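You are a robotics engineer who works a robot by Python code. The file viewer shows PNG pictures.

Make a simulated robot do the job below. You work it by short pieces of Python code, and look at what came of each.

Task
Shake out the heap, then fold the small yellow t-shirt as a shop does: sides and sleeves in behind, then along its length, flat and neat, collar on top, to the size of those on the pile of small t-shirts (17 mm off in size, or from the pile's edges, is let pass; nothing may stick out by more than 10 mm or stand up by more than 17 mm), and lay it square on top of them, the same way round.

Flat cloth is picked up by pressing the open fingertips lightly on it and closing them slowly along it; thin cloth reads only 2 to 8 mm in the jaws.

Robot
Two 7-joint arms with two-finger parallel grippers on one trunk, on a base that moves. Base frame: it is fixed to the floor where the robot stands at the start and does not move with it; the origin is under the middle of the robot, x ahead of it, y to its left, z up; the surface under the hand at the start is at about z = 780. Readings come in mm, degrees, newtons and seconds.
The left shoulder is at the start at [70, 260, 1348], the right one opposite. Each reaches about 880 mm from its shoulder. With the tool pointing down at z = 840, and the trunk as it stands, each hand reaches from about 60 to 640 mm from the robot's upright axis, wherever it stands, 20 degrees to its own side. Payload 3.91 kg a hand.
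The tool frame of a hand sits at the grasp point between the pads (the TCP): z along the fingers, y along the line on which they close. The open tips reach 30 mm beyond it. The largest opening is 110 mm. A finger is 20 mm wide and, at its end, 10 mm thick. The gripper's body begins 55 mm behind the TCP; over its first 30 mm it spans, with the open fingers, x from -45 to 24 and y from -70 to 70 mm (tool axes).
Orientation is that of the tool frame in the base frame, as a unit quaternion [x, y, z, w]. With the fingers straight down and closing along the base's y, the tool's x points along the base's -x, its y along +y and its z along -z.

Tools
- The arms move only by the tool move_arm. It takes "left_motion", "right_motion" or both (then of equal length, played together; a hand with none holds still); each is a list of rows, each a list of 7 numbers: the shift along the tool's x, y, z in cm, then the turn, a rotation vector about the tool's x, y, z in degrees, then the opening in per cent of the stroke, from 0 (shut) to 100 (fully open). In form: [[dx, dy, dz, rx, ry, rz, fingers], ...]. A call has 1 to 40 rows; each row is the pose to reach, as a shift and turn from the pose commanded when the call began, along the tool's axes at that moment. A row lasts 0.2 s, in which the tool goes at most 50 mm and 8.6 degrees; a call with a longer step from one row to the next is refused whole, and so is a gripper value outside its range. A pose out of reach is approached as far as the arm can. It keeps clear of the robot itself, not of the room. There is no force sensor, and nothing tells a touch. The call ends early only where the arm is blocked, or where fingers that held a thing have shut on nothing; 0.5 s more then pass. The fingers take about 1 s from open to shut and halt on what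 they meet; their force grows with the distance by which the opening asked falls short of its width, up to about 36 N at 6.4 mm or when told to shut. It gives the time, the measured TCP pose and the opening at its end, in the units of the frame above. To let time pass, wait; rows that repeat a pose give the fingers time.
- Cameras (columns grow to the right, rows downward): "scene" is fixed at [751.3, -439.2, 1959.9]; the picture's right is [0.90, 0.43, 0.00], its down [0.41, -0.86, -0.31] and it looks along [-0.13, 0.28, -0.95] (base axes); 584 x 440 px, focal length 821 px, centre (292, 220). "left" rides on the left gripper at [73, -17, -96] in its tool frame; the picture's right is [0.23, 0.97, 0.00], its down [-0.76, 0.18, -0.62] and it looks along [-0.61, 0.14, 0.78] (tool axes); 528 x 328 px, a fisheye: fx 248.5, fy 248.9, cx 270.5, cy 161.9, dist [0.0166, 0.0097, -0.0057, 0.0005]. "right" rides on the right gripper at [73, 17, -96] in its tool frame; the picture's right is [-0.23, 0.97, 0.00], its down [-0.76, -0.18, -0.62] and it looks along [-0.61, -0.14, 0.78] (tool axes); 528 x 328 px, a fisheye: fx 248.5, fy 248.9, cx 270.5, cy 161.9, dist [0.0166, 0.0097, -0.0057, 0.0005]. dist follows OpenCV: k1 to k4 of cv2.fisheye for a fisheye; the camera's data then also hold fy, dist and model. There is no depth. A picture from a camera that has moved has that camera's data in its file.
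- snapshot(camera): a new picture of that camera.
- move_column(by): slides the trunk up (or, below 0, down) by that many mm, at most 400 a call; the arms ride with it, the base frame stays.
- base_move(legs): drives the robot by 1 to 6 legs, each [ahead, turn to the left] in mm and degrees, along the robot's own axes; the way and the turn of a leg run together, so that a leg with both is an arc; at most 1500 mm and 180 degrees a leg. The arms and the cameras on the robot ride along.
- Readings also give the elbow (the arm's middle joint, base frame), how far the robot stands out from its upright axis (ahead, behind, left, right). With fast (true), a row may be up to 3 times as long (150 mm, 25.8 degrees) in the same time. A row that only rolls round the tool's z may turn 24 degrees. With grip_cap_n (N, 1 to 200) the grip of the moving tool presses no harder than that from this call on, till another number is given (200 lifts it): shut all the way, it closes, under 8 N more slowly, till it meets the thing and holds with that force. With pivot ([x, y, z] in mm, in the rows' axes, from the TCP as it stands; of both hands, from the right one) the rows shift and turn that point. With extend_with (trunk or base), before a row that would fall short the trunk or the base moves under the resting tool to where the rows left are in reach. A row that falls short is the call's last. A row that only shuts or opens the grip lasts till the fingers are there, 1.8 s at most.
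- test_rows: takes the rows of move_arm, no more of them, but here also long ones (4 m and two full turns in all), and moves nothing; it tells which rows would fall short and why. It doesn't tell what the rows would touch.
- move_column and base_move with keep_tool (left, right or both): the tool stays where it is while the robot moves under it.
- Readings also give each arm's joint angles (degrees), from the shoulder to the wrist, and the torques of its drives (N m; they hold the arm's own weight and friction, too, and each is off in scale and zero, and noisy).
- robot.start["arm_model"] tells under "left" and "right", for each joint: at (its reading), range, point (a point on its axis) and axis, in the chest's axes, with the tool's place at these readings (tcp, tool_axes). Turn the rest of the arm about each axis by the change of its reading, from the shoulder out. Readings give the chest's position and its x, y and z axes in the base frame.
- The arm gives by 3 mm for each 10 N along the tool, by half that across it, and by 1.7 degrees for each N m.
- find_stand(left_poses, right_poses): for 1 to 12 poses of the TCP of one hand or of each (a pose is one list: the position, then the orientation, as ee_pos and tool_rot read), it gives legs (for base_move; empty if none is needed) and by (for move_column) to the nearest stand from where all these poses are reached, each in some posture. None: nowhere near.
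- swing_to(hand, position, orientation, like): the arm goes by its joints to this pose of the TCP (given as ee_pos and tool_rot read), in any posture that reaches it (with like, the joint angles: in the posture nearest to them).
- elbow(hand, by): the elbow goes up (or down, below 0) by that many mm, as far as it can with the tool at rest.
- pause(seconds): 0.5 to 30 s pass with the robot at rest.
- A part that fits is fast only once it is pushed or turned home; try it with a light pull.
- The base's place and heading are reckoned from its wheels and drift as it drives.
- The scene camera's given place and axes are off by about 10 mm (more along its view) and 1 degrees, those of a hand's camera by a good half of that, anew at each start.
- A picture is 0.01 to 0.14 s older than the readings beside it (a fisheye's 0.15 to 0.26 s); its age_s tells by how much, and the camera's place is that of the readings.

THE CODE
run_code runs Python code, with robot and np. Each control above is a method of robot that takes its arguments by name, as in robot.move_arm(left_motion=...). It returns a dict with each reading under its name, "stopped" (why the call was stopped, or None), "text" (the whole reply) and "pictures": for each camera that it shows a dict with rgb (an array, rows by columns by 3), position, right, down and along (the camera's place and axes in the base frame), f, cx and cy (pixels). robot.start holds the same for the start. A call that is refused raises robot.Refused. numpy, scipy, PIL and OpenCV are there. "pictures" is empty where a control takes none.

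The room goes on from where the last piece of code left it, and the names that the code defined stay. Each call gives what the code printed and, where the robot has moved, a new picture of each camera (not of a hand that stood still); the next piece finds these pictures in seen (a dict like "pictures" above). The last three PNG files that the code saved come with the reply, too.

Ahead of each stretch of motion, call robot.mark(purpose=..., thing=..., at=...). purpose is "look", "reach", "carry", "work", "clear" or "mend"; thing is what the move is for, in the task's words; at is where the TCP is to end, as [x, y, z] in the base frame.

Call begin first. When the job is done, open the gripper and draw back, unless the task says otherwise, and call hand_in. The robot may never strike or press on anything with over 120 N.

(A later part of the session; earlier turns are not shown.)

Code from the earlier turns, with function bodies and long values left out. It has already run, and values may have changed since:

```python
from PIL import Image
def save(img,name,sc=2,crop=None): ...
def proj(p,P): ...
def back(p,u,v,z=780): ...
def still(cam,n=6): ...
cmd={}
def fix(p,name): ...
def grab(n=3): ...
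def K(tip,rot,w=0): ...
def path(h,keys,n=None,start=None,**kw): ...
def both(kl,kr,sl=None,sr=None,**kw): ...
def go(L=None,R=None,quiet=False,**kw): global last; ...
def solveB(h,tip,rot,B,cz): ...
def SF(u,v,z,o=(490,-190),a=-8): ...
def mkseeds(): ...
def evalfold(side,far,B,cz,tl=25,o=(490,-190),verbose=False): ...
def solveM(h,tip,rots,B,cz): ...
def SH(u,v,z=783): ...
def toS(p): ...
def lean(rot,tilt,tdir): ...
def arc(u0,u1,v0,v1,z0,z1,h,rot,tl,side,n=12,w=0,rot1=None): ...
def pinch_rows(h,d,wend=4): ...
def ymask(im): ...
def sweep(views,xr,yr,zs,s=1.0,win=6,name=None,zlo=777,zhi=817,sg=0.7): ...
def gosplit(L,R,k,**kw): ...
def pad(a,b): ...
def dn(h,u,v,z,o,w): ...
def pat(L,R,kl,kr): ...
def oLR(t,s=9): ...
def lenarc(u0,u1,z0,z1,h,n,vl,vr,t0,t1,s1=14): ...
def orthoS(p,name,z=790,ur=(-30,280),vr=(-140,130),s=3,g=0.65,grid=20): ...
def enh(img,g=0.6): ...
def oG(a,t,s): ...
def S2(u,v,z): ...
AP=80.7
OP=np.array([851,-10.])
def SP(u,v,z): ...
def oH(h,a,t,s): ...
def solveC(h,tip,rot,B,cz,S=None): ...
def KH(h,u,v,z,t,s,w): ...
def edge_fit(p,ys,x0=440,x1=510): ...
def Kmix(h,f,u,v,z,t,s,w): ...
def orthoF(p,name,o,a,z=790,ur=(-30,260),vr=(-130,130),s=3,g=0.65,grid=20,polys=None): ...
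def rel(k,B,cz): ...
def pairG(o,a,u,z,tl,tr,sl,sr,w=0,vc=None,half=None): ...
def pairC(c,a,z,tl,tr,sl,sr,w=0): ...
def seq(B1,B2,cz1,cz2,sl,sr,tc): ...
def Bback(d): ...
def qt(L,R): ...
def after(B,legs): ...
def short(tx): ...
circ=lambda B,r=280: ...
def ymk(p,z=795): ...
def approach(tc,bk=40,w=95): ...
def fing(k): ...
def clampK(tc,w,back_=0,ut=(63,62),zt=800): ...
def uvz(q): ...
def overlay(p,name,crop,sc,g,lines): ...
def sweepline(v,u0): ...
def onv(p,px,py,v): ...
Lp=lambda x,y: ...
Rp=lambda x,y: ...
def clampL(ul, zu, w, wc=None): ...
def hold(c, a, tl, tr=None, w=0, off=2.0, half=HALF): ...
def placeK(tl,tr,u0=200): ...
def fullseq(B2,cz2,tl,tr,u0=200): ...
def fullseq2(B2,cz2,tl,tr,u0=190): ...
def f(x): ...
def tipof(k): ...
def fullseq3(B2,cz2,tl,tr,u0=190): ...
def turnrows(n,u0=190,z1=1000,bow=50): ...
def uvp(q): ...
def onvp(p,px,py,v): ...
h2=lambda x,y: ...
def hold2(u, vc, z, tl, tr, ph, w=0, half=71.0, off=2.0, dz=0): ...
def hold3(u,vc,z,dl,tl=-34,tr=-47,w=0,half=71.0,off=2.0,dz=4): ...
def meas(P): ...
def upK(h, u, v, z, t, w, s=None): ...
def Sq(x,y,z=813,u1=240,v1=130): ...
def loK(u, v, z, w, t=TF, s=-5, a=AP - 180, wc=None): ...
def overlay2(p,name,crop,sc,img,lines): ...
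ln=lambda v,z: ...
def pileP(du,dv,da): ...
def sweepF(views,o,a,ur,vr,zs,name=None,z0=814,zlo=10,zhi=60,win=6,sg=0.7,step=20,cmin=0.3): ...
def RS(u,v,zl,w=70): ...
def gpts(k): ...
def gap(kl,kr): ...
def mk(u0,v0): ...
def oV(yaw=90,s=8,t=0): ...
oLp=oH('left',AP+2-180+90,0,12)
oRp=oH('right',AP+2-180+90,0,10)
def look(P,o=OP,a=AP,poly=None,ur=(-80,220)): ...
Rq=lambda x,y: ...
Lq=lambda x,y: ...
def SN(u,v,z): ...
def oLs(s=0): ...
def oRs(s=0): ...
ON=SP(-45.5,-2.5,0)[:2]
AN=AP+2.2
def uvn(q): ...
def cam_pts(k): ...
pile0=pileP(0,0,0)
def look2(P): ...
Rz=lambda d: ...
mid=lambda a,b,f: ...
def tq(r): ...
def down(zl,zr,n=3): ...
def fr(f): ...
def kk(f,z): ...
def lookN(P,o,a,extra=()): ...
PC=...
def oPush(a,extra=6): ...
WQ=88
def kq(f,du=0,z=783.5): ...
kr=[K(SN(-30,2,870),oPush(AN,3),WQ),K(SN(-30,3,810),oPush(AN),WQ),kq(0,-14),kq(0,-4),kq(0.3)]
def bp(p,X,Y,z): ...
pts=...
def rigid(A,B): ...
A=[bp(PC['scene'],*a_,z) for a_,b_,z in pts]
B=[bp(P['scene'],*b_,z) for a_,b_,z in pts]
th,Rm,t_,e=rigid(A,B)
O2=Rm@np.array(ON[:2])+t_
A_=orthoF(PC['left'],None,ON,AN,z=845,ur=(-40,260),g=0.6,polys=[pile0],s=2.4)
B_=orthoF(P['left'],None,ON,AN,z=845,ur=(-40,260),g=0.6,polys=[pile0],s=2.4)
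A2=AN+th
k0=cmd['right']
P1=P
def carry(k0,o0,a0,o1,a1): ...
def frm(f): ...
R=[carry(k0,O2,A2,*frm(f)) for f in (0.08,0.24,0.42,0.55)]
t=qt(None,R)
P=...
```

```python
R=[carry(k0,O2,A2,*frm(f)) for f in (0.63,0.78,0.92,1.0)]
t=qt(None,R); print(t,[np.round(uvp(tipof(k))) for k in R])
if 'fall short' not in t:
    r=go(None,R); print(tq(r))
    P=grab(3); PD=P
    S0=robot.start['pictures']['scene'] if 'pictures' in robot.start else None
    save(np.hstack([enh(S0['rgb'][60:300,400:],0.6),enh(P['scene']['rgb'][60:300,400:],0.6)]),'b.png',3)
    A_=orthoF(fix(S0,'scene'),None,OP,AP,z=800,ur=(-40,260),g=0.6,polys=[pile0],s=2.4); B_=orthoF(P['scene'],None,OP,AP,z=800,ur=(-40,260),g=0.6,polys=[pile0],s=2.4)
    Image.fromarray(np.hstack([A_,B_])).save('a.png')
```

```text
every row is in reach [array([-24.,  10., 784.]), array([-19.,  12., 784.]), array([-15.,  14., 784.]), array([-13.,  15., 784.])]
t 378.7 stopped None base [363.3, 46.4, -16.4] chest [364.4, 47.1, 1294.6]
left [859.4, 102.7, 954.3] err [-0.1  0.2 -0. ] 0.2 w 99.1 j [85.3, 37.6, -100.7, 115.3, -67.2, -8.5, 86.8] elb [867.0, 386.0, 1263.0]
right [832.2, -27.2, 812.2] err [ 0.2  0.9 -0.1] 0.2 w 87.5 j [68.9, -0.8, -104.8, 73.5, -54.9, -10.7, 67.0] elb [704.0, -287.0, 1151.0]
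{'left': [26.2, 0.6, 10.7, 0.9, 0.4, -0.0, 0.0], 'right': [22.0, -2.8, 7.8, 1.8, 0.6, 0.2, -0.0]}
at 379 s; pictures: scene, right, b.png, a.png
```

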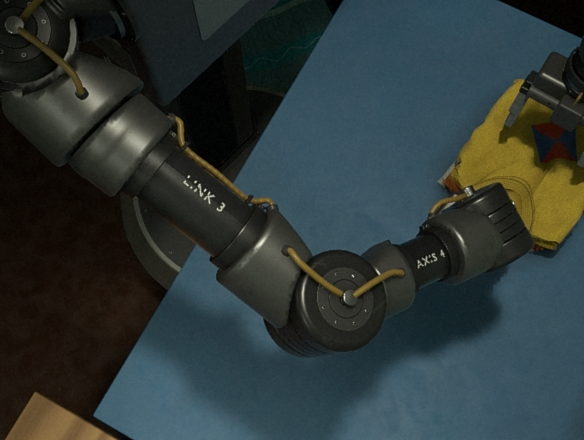

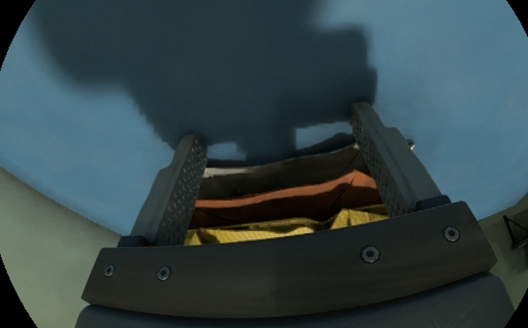

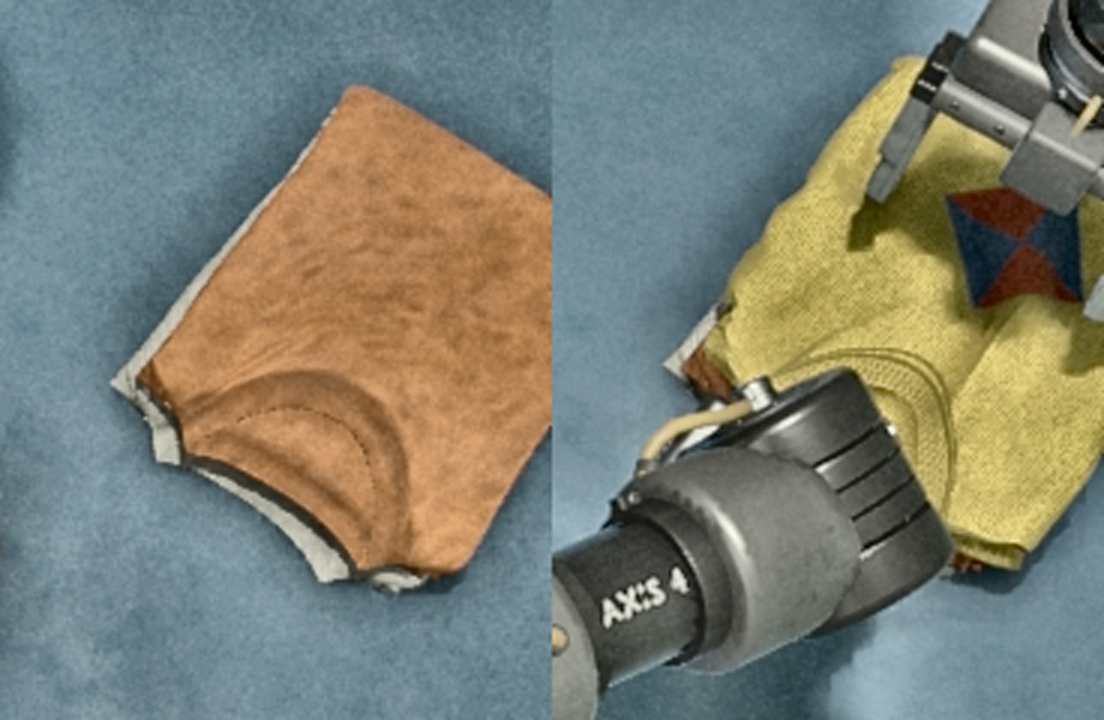

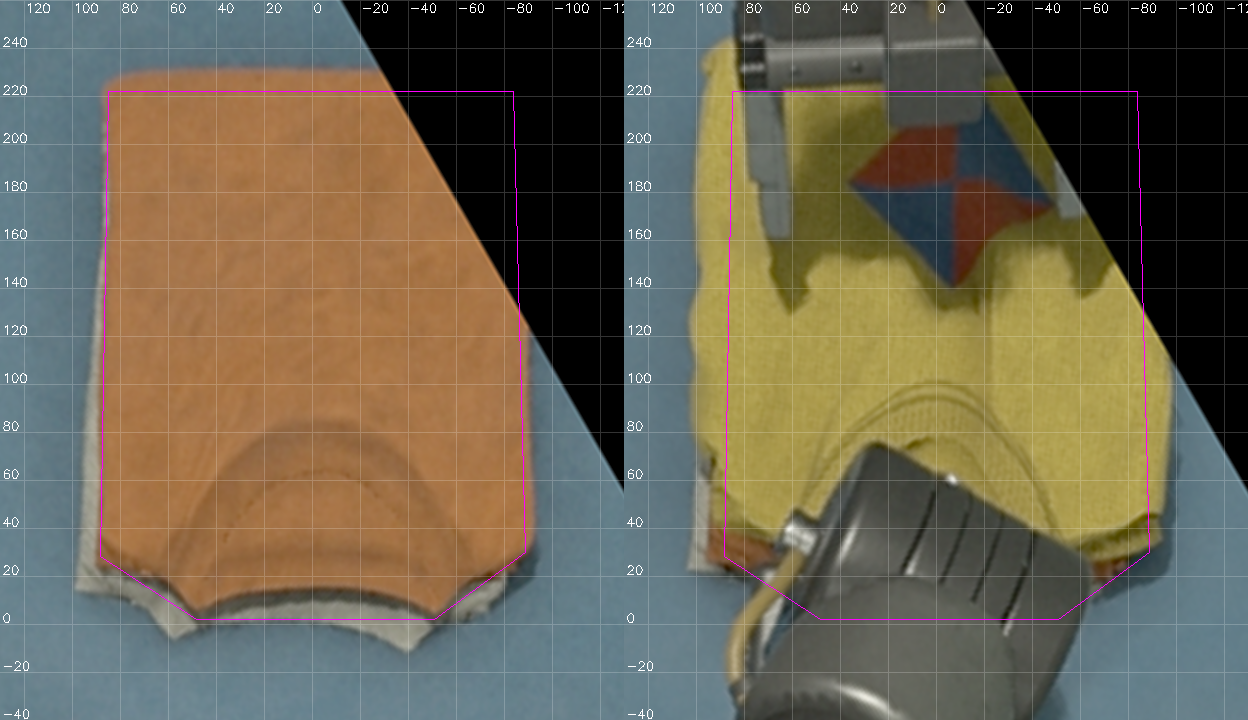

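```python
kc=cmd['right']; tp=tipof(kc); eu=np.array([np.cos(np.radians(AP-5.4)),np.sin(np.radians(AP-5.4)),0])
kr=[K(tp-18*eu+[0,0,4],kc[1],WQ),K(tp-24*eu+[0,0,60],kc[1],96),K(SP(-14,4,918),oRp,104)]
kl=[K(SP(165,4,925),oLp,104)]
L,R=both(kl,kr,v=26)
print(len(L),[np.round(uvp(tipof(k))) for k in R])
t=qt(L,R); print(t)
if 'fall short' not in t:
    robot.mark(purpose='clear',thing='pile of small t-shirts',at=[float(x) for x in R[-1][0]])
    go(L,R)
    P=grab(3); PE=P
    Z,conf=lookN(P,OP,AP)
    print(uvp(P['left']['position']),uvp(P['right']['position']))
```

```text
8 [array([-24.,  16., 785.]), array([-33.,  17., 796.]), array([-36.,  17., 821.]), array([-37.,  18., 846.]), array([-35.,  16., 868.]), array([-28.,  12., 889.]), array([-19.,   7., 910.]), array([-14.,   4., 918.])]
every row is in reach
t 380.9 stopped None base [363.3, 46.4, -16.4] chest [364.6, 47.4, 1294.8]
left [874.2, 159.8, 953.9] err [-0.3  0.1 -0.4] 0.3 w 102.1 j [85.3, 46.3, -100.9, 115.4, -66.6, -6.0, 76.1] elb [846.0, 440.0, 1266.0]
right [844.6, -28.1, 947.2] err [ 0.5  0.2 -0.3] 0.1 w 103.3 j [84.2, -3.2, -99.3, 81.6, -70.7, -1.9, 75.4] elb [731.0, -277.0, 1252.0]
[ 256.8   25.7 1030.2] [-105.3   14.6 1022.5]
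at 381 s; pictures: scene, right, left, a.png, b.png, c.png
```

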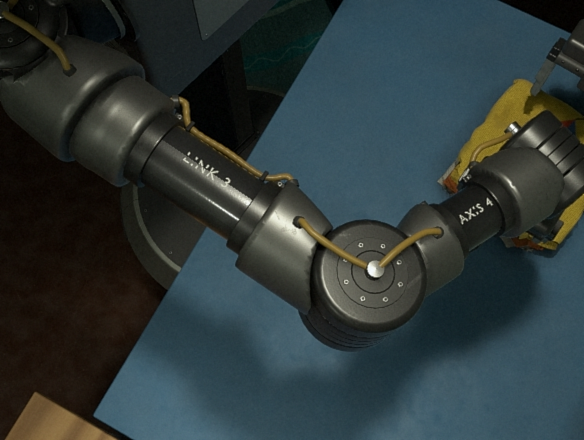

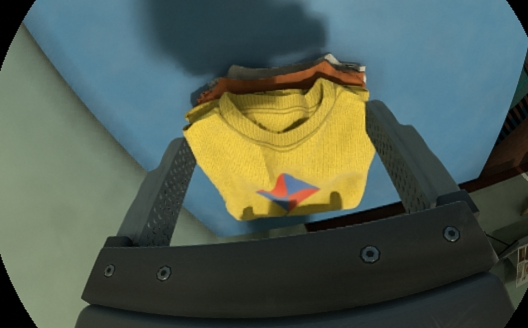

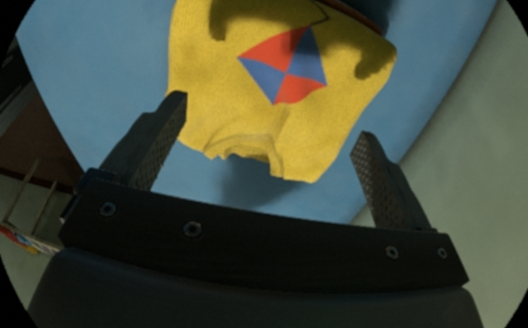

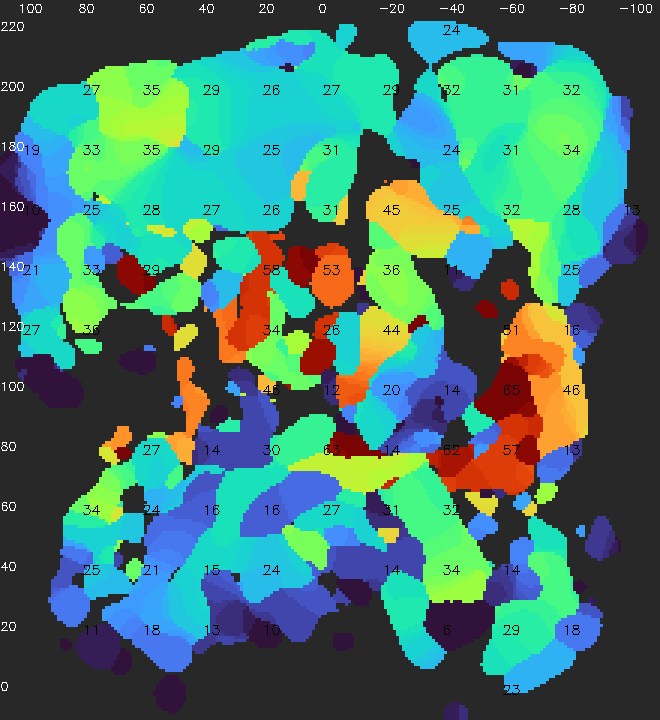

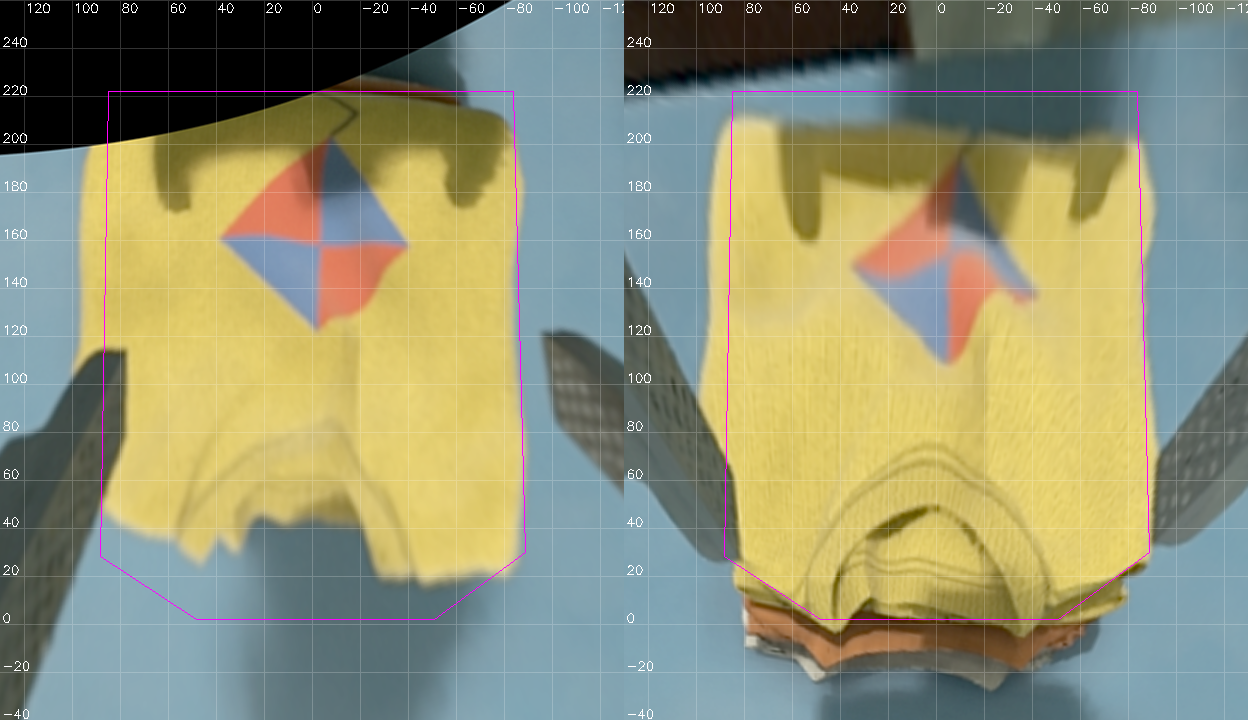

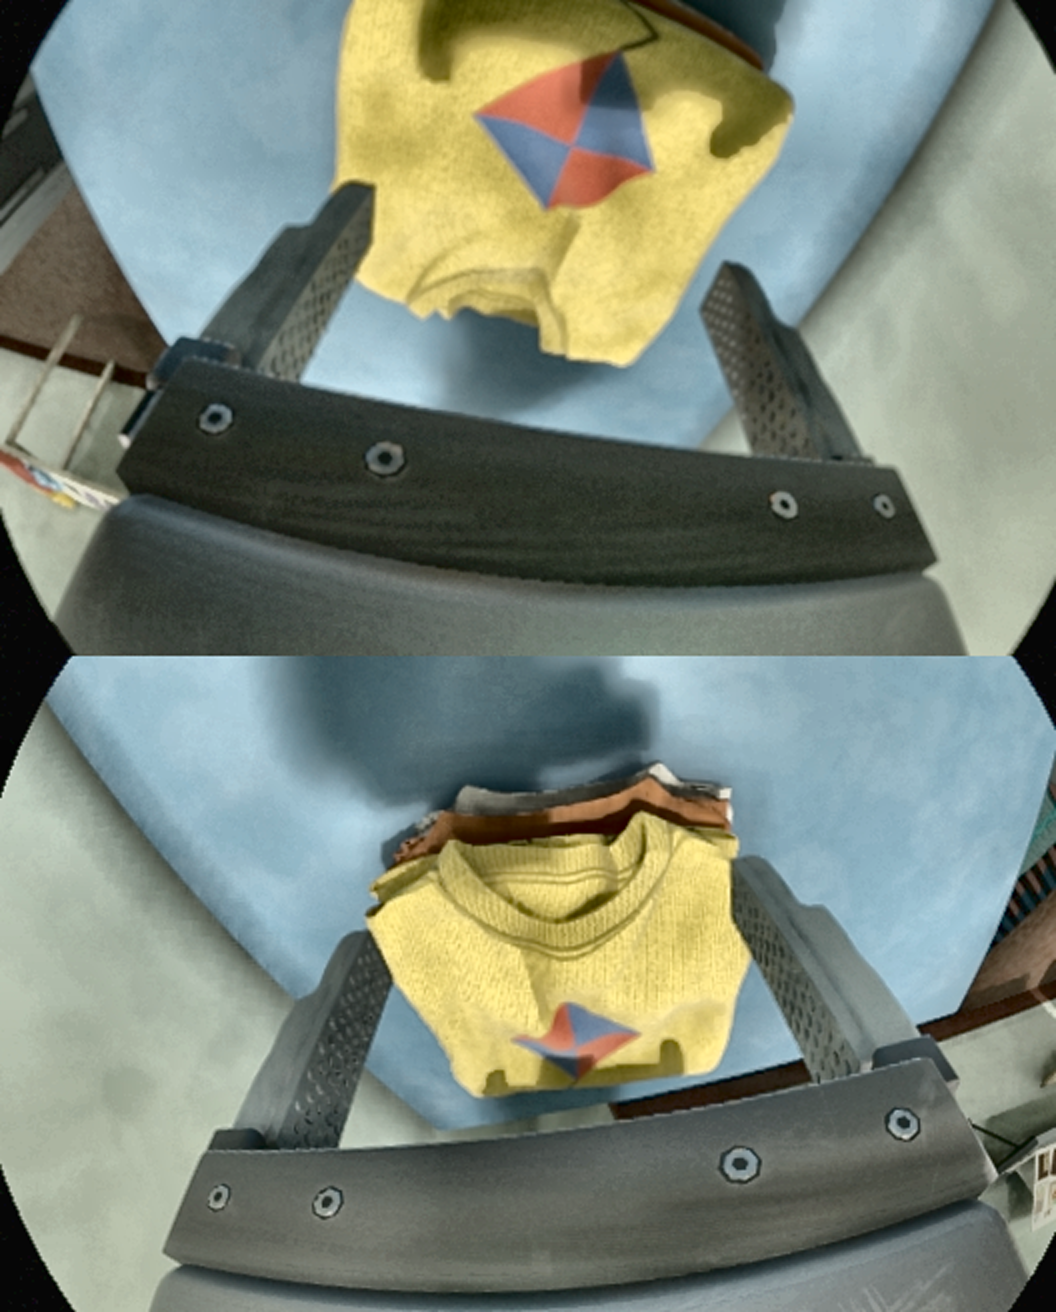

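```python
OQ=SP(0,4.3,0)[:2]; AQ=AP-0.3
def SQ(u,v,z): return SF(u,v,z,OQ,AQ)
def uvq(q):
    a=np.radians(AQ); d=q[:2]-OQ; return np.round([d[0]*np.cos(a)+d[1]*np.sin(a),-d[0]*np.sin(a)+d[1]*np.cos(a),q[2]],1)
print(uvq(PD['left']['position']),uvq(PE['left']['position']))
zs=np.arange(820,880,1.0)
Z1,c1=sweepF([PD['left'],PE['left']],OQ,AQ,(-10,230),(-110,110),zs,'a.png',zlo=10,zhi=65,win=8,cmin=0.3)
Z2,c2=sweepF([PD['scene'],PE['right']],OQ,AQ,(-10,230),(-110,110),zs,'b.png',zlo=10,zhi=65,win=8,cmin=0.25)
Z3,c3=sweepF([PD['scene'],PD['left'],PE['left']],OQ,AQ,(-10,230),(-110,110),zs,'c.png',zlo=10,zhi=65,win=8,cmin=0.25)
```

```text
[ 197.    31.  1030.6] [ 256.7   22.7 1030.2]
at 381 s; pictures: a.png, b.png, c.png
```

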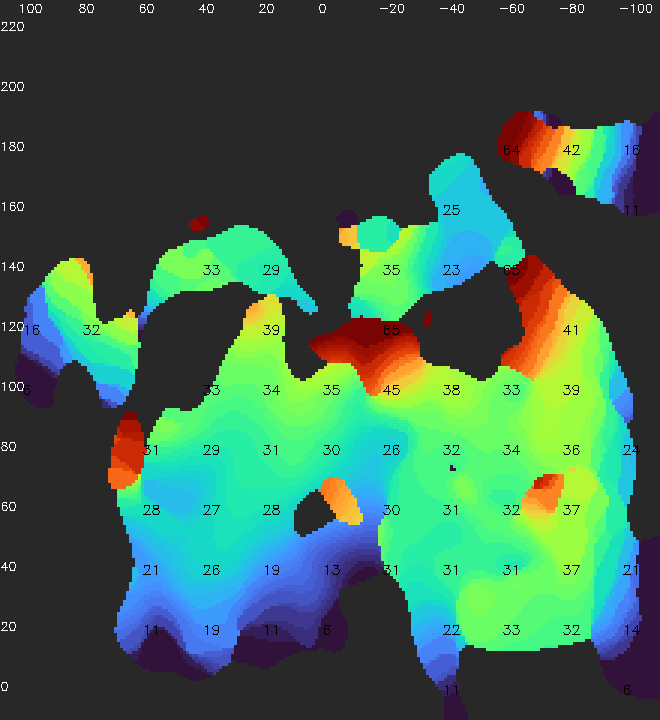

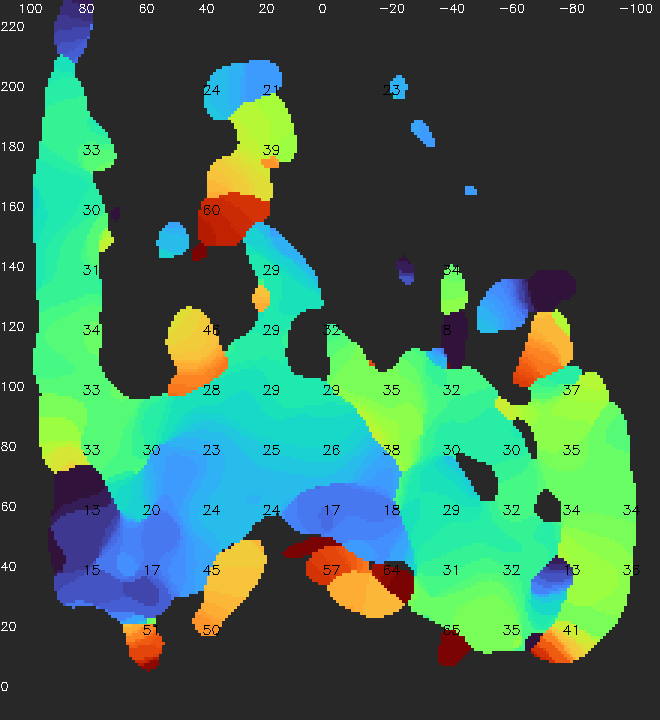

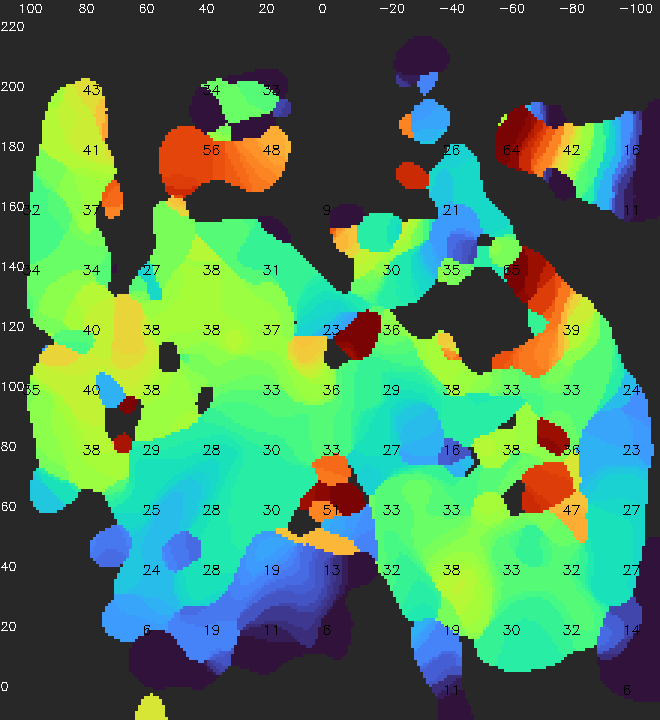

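```python
from scipy.ndimage import map_coordinates
def edges(p,o,a,z,us,feat):
    F=feat(p['rgb'].astype(np.float32)); out=[]
    vs=np.arange(-125,125.01,0.25)
    for u in us:
        pr=[]
        for du in (-3,0,3):
            Pw=np.array([SF(u+du,v,z,o,a) for v in vs]); uv=proj(p,Pw)
            pr.append(map_coordinates(F,[uv[:,1],uv[:,0]],order=1,cval=np.nan))
        pr=np.mean(pr,0); res=[]
        for sgn in (1,-1):
            q=pr[::-sgn]; vv=vs[::-sgn]   # from outside in
            ok=np.where(~np.isnan(q))[0]
            if len(ok)==0: res.append(np.nan); continue
            q=q[ok[0]:]; vv=vv[ok[0]:]
            i=np.argmax(q>8)
            if i<16: res.append(np.nan); continue
            lo=np.nanmedian(q[max(0,i-28):i-10]); hi=np.nanmedian(q[i+10:i+24]); j=np.argmax(q>(lo+hi)/2); res.append(vv[j])
        out.append((u,*res))
    return np.array(out)
feat=lambda im:im[...,0]-im[...,2]
S0f=fix(S0,'scene')
print('orange'); print(edges(S0f,OP,AP,812,range(30,230,15),feat).T)
print('yellow'); print(edges(PD['scene'],OQ,AQ,845,range(20,220,10),feat).T)
for nm,p in (('L',PE['left']),('R',PE['right']),('L2',PD['left'])):
    print(nm); print(edges(p,OQ,AQ,845,range(30,220,10),feat).T)
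```

```text
orange
[[ 30.    45.    60.    75.    90.   105.   120.   135.   150.   165.
  180.   195.   210.   225.  ]
 [ 95.75  94.5   94.25  93.    90.75  89.25  88.25  87.25  86.25  85.
   85.25  85.5   86.25  69.  ]
 [-90.25 -90.75 -89.75 -89.25 -89.   -88.75    nan    nan    nan    nan
     nan    nan    nan    nan]]
yellow
[[ 20.    30.    40.    50.    60.    70.    80.    90.   100.   110.
  120.   130.   140.   150.   160.   170.   180.   190.   200.   210.  ]
 [ 94.5   93.25  92.25  92.75  94.25  95.5   94.75  94.25  95.75  95.
   92.    93.    93.75  94.5   94.25  93.5   92.5   91.5   90.    90.5 ]
 [-92.75 -93.5  -94.5  -95.25 -96.   -96.5     nan    nan    nan    nan
     nan    nan    nan -51.5     nan    nan    nan    nan    nan  78.  ]]
L
[[  30.     40.     50.     60.     70.     80.     90.    100.    110.
   120.    130.    140.    150.    160.    170.    180.    190.    200.
   210.  ]
 [  52.25  109.25   97.25   99.75   95.75   75.25   85.     98.5    95.75
    93.75   93.75   93.75   94.25   94.5    94.     93.5    92.5      nan
      nan]
 [ -91.5   -92.    -93.25  -93.75  -94.25     nan     nan -120.25 -113.
   -89.    -88.75  -88.5   -89.25  -90.5   -91.75  -92.75  -91.25  -89.75
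   -85.75]]
R
[[ 30.    40.    50.    60.    70.    80.    90.   100.   110.   120.
  130.   140.   150.   160.   170.   180.   190.   200.   210.  ]
 [ 79.5   79.5   80.5   81.5   85.75  90.5   95.    95.5  115.25  93.25
   92.25  92.25  92.5   92.5   92.25  92.    91.    89.75  87.75]
 [-94.25 -95.25 -95.75 -96.5  -97.25 -96.75 -95.75 -94.5  -93.75 -92.25
  -91.75 -91.5  -91.75 -93.   -94.75 -95.5  -94.   -92.   -77.5 ]]
L2
[[  30.     40.     50.     60.     70.     80.     90.    100.    110.
   120.    130.    140.    150.    160.    170.    180.    190.    200.
   210.  ]
 [  91.75   93.5    89.     91.25   92.75   93.75   96.75   97.     94.75
    93.25   93.5      nan     nan     nan  -34.       nan     nan     nan
      nan]
 [    nan     nan -116.5  -110.    -94.5   -93.75  -92.5   -91.5   -90.5
   -89.5   -89.25  -89.    -89.5   -90.75  -92.    -93.    -91.5   -89.5
      nan]]
at 381 s; pictures: none, as the robot has not moved
```

```python
oV=lambda s:lean(Rz(AQ-AN)*oLs(0),s,AQ+90)   # tool x to the far side; s>0: fingers point to the near side
print(oV(0).as_matrix().round(2))
cur=lambda h:cmd[h]
# A: left on the near side, right on the far side
kl=[K(SQ(150,70,915),mid(cmd['left'][1],oV(-2),0.5),85),K(SQ(130,116,880),oV(-2),65),K(SQ(130,116,826),oV(-2),65),K(SQ(130,84,826),oV(-2),65)]
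kr=[K(SQ(30,-60,915),mid(cmd['right'][1],oV(0),0.5),104),K(SQ(118,-116,880),oV(0),108),K(SQ(118,-116,827),oV(0),108),K(SQ(118,-90,827),oV(0),108)]
L,R=both(kl,kr,v=40); print('A',len(L),min(gap(a,b) for a,b in zip(L,R))); print(qt(L,R))
```

```text
[[ 0.99 -0.17  0.  ]
 [-0.17 -0.99 -0.  ]
 [ 0.    0.   -1.  ]]
A 18 60.02624061397815
right hand would fall short: row 9, 10, 11, 12, 13, 14, 15, 16, 17, 18 (row 9: joint 2 at its end (1 is at the shoulder); short by 14.0 mm and 5.0 degrees; no clear posture reaches the last pose from here; it does with the tool turned by [17.0, -24.0, 0.0] degrees about the base axes; with extend_with the robot looks for a place from which the rows are in reach)
at 381 s; pictures: scene
```

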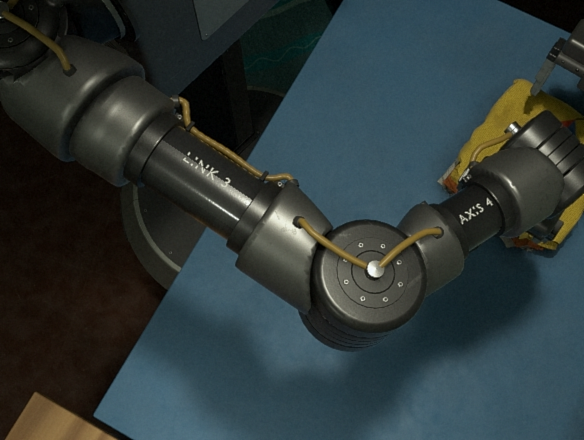

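```python
kl=[K(SQ(150,75,912),mid(cmd['left'][1],oV(-2),0.55),85),K(SQ(129,117,875),oV(-2),65),K(SQ(129,118,826),oV(-2),65)]
kr=[K(np.array([770,-150,935.]),Rz(-12)*oRp,104),K(np.array([680,-270,940.]),Rz(-30)*oRp,104)]
L,R=both(kl,kr,v=36)
L2=path('left',[K(SQ(129,85,826),oV(-1),65)],v=10,start=L[-1]); L=L+L2; R=R+[R[-1]]*len(L2)
print(len(L),min(gap(a,b) for a,b in zip(L,R))); print([np.round(uvq(tipof(k))) for k in L]); t=qt(L,R); print(t)
def look3(P,zl=845):
    orthoF(P['scene'],'a.png',OQ,AQ,z=845,ur=(-40,260),g=0.6,polys=[pile0])
    save(enh(P['left']['rgb'],0.55),'c.png',2)
    orthoF(P['left'],'b.png',OQ,AQ,z=zl,ur=(-40,260),g=0.6,polys=[pile0])
    print(uvq(P['left']['position']))
def grab2(n=3): return {c:fix(still(c,n),c) for c in('scene','left')}
if 'fall short' not in t:
    robot.mark(purpose='work',thing='square the near edge of the yellow t-shirt on the pile',at=[float(x) for x in L[-1][0]])
    go(L,R)
    P=grab2(3); look3(P)
```

```text
22 127.0582238356919
[array([164.,   5., 925.]), array([163.,  16., 924.]), array([161.,  26., 923.]), array([159.,  36., 922.]), array([157.,  46., 920.]), array([155.,  55., 918.]), array([153.,  63., 916.]), array([151.,  72., 913.]), array([148.,  80., 910.]), array([145.,  88., 907.]), array([141.,  97., 904.]), array([136., 104., 898.]), array([132., 111., 892.]), array([130., 115., 884.]), array([129., 117., 873.]), array([129., 118., 842.]), array([129., 118., 826.]), array([129., 114., 826.]), array([129., 106., 826.]), array([129.,  97., 826.]), array([129.,  89., 826.]), array([129.,  85., 826.])]
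every row is in reach
t 385.7 stopped None base [363.3, 46.4, -16.4] chest [364.4, 47.2, 1294.6]
left [783.4, 132.1, 855.9] err [-0.5 -0.1 -0.1] 0.2 w 64.0 j [79.3, 27.9, -116.7, 119.0, -65.7, -24.2, 4.9] elb [873.0, 329.0, 1216.0]
right [676.8, -273.6, 969.4] err [-0.   0.5 -0.1] 0.3 w 103.3 j [87.2, 42.5, -102.3, 132.9, -71.1, -14.5, 108.3] elb [579.0, -529.9, 1274.0]
[146.7  19.7 949.5]
at 386 s; pictures: scene, right, left, a.png, c.png, b.png
```

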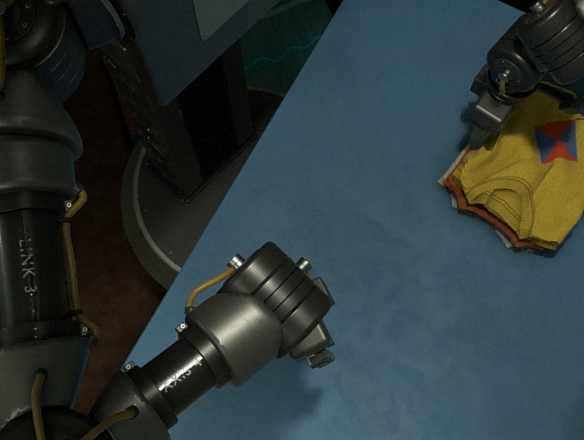

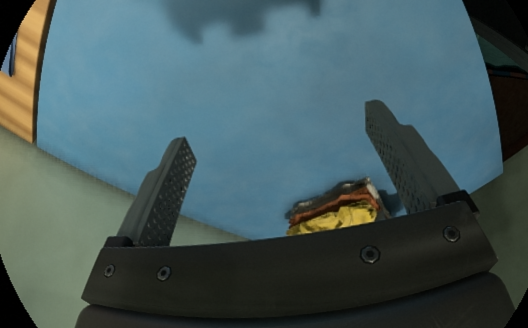

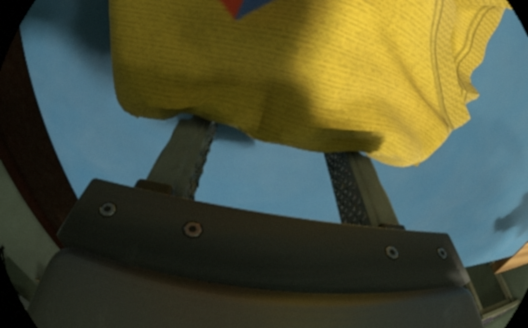

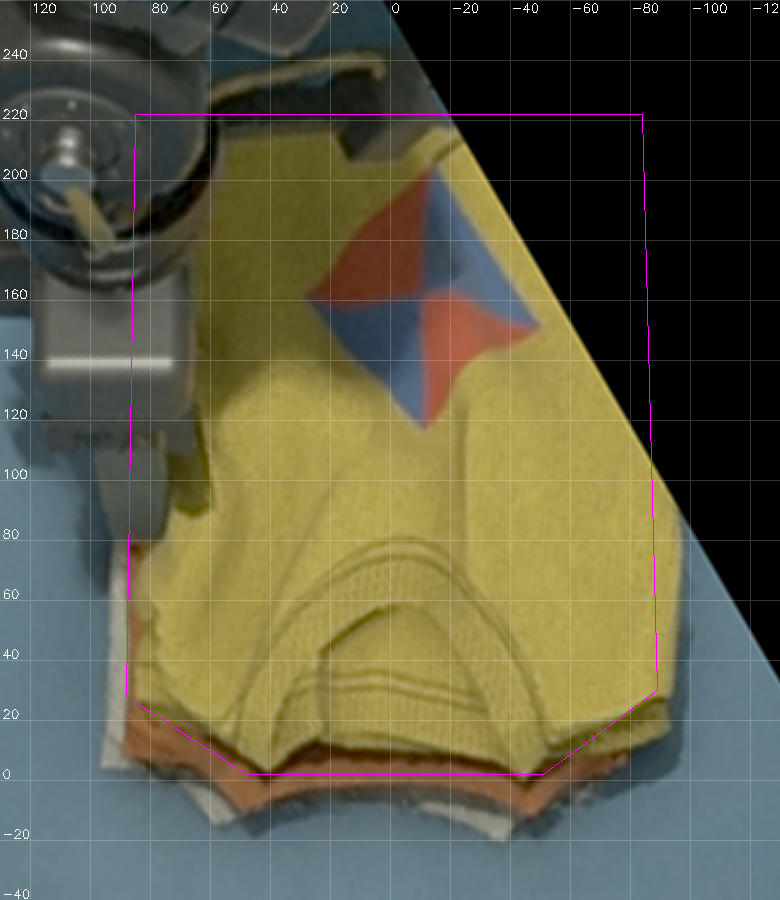

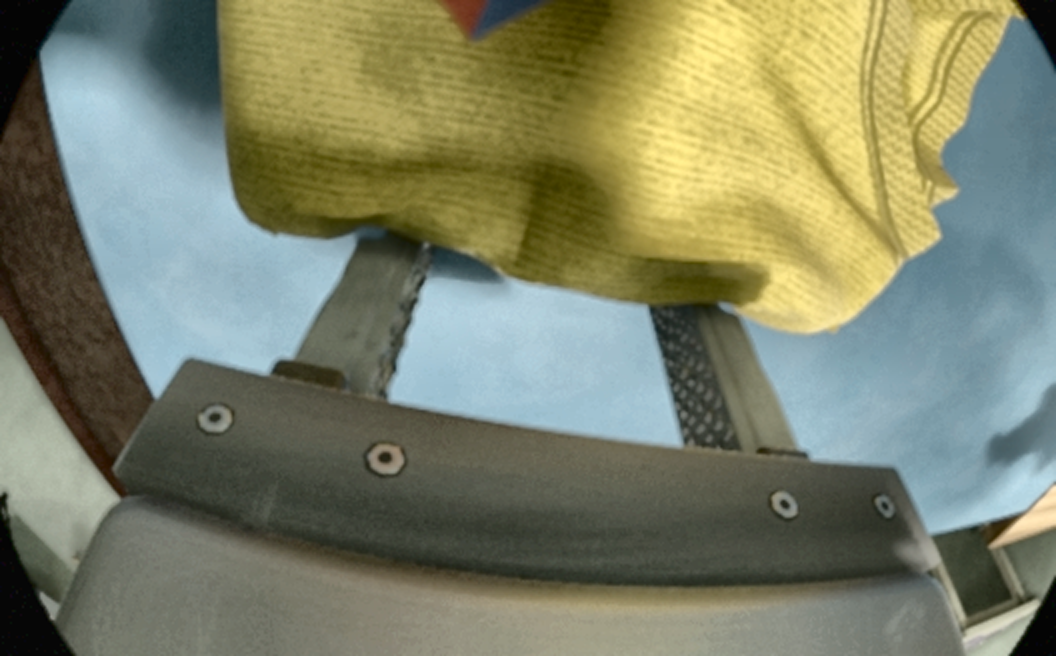

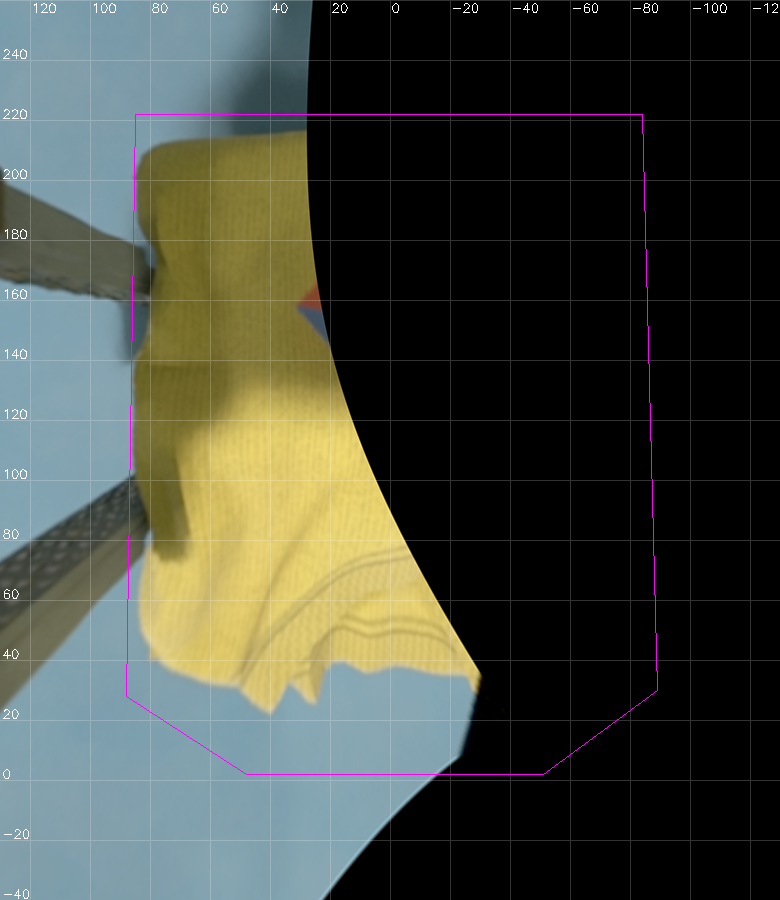

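```python
kl=[K(SQ(129,108,827),oV(-1),65),K(SQ(129,112,865),oV(-1),68),K(SQ(126,60,905),oV(0),80),K(SQ(122,-60,915),oV(-2),100),K(SQ(120,-116,895),oV(-4),108)]
L=path('left',kl,v=34)
print(len(L),max(cam_pts(k)[:,0].max() for k in L)); print([np.round(uvq(tipof(k))) for k in L]); t=qt(L+[K(SQ(120,-117,827),oV(-4),108),K(SQ(120,-90,827),oV(-1),108)],None); print(t)
if 'fall short' not in t and max(cam_pts(k)[:,0].max() for k in L)<1082:
    robot.mark(purpose='reach',thing='far edge of the yellow t-shirt',at=[float(x) for x in L[-1][0]])
    go(L,None)
    P=grab2(3); PF=P; look3(P)
    print(edges(P['scene'],OQ,AQ,845,range(20,220,10),feat).T)
```

```text
12 1072.8569087533538
[array([129., 100., 826.]), array([129., 111., 840.]), array([129., 111., 870.]), array([128.,  91., 891.]), array([126.,  63., 904.]), array([125.,  36., 909.]), array([124.,   8., 912.]), array([123., -22., 914.]), array([122., -51., 915.]), array([121., -78., 912.]), array([ 120., -105.,  901.]), array([ 120., -116.,  895.])]
every row is in reach
t 390.6 stopped None base [363.3, 46.4, -16.4] chest [364.3, 47.4, 1295.0]
left [979.0, 90.4, 924.9] err [-0.1  0.4 -0. ] 0.2 w 106.2 j [90.1, 23.3, -113.8, 84.4, -64.8, -1.4, -21.8] elb [884.1, 295.0, 1283.0]
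right [676.7, -273.3, 969.5] err [-0.1  0.8 -0. ] 0.3 w 103.3 j [87.2, 42.5, -102.4, 132.9, -71.0, -14.5, 108.3] elb [579.0, -529.9, 1274.0]
[ 137.9 -174.8 1022.1]
[[ 20.    30.    40.    50.    60.    70.    80.    90.   100.   110.
  120.   130.   140.   150.   160.   170.   180.   190.   200.   210.  ]
 [ 94.5   93.75  93.    92.75  91.75  91.5   90.75  88.75  89.    90.25
   90.    89.75  88.75  87.75  87.    86.25  86.5   86.75  86.5   87.25]
 [-92.5  -93.75 -94.75 -95.5  -96.25 -96.75    nan    nan    nan    nan
     nan    nan    nan    nan    nan    nan    nan    nan    nan    nan]]
at 391 s; pictures: scene, left, a.png, c.png, b.png
```

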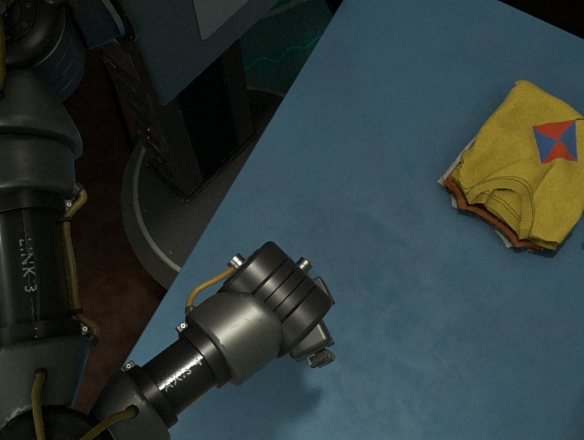

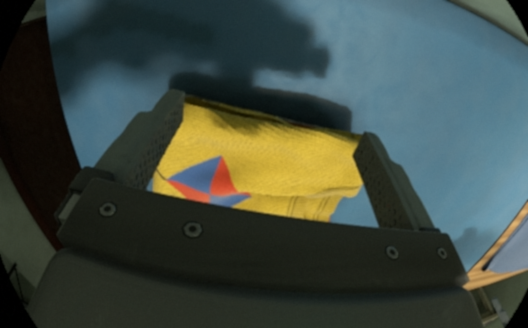

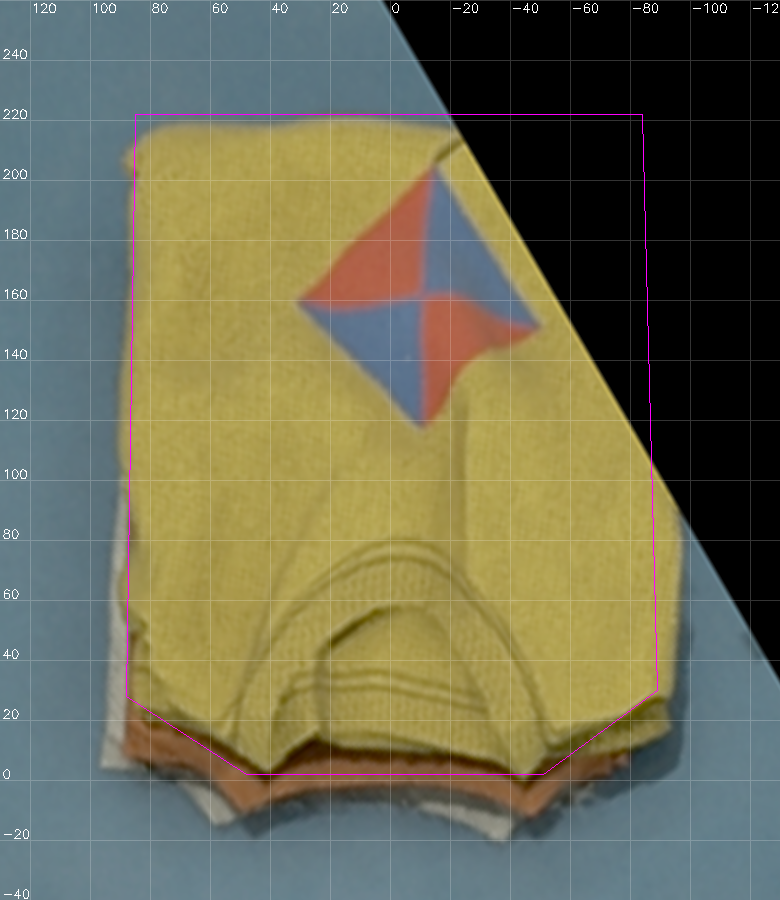

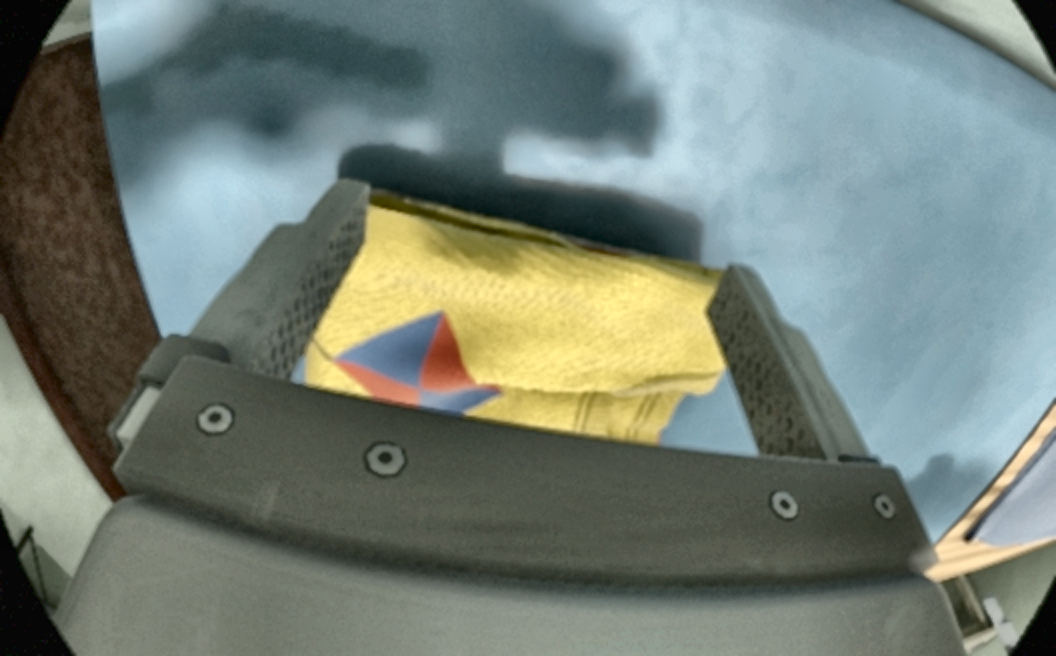

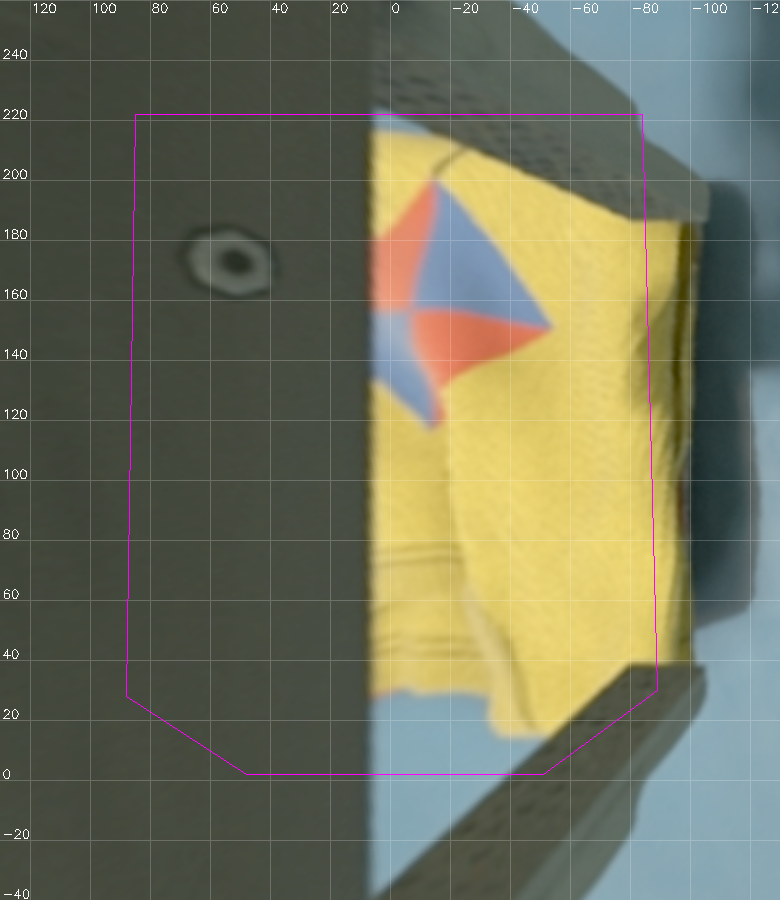

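```python
Z,c=sweepF([P['scene'],P['left']],OQ,AQ,(-10,230),(-110,110),zs,'a.png',zlo=10,zhi=65,win=7,cmin=0.25,step=15)
Pr=fix(still('right',3),'right'); save(enh(Pr['rgb'][160:260,260:410],0.7),'b.png',8); print(uvq(Pr['position']))
```

```text
[-358.2  175.8 1044.5]
at 391 s; pictures: a.png, b.png
```

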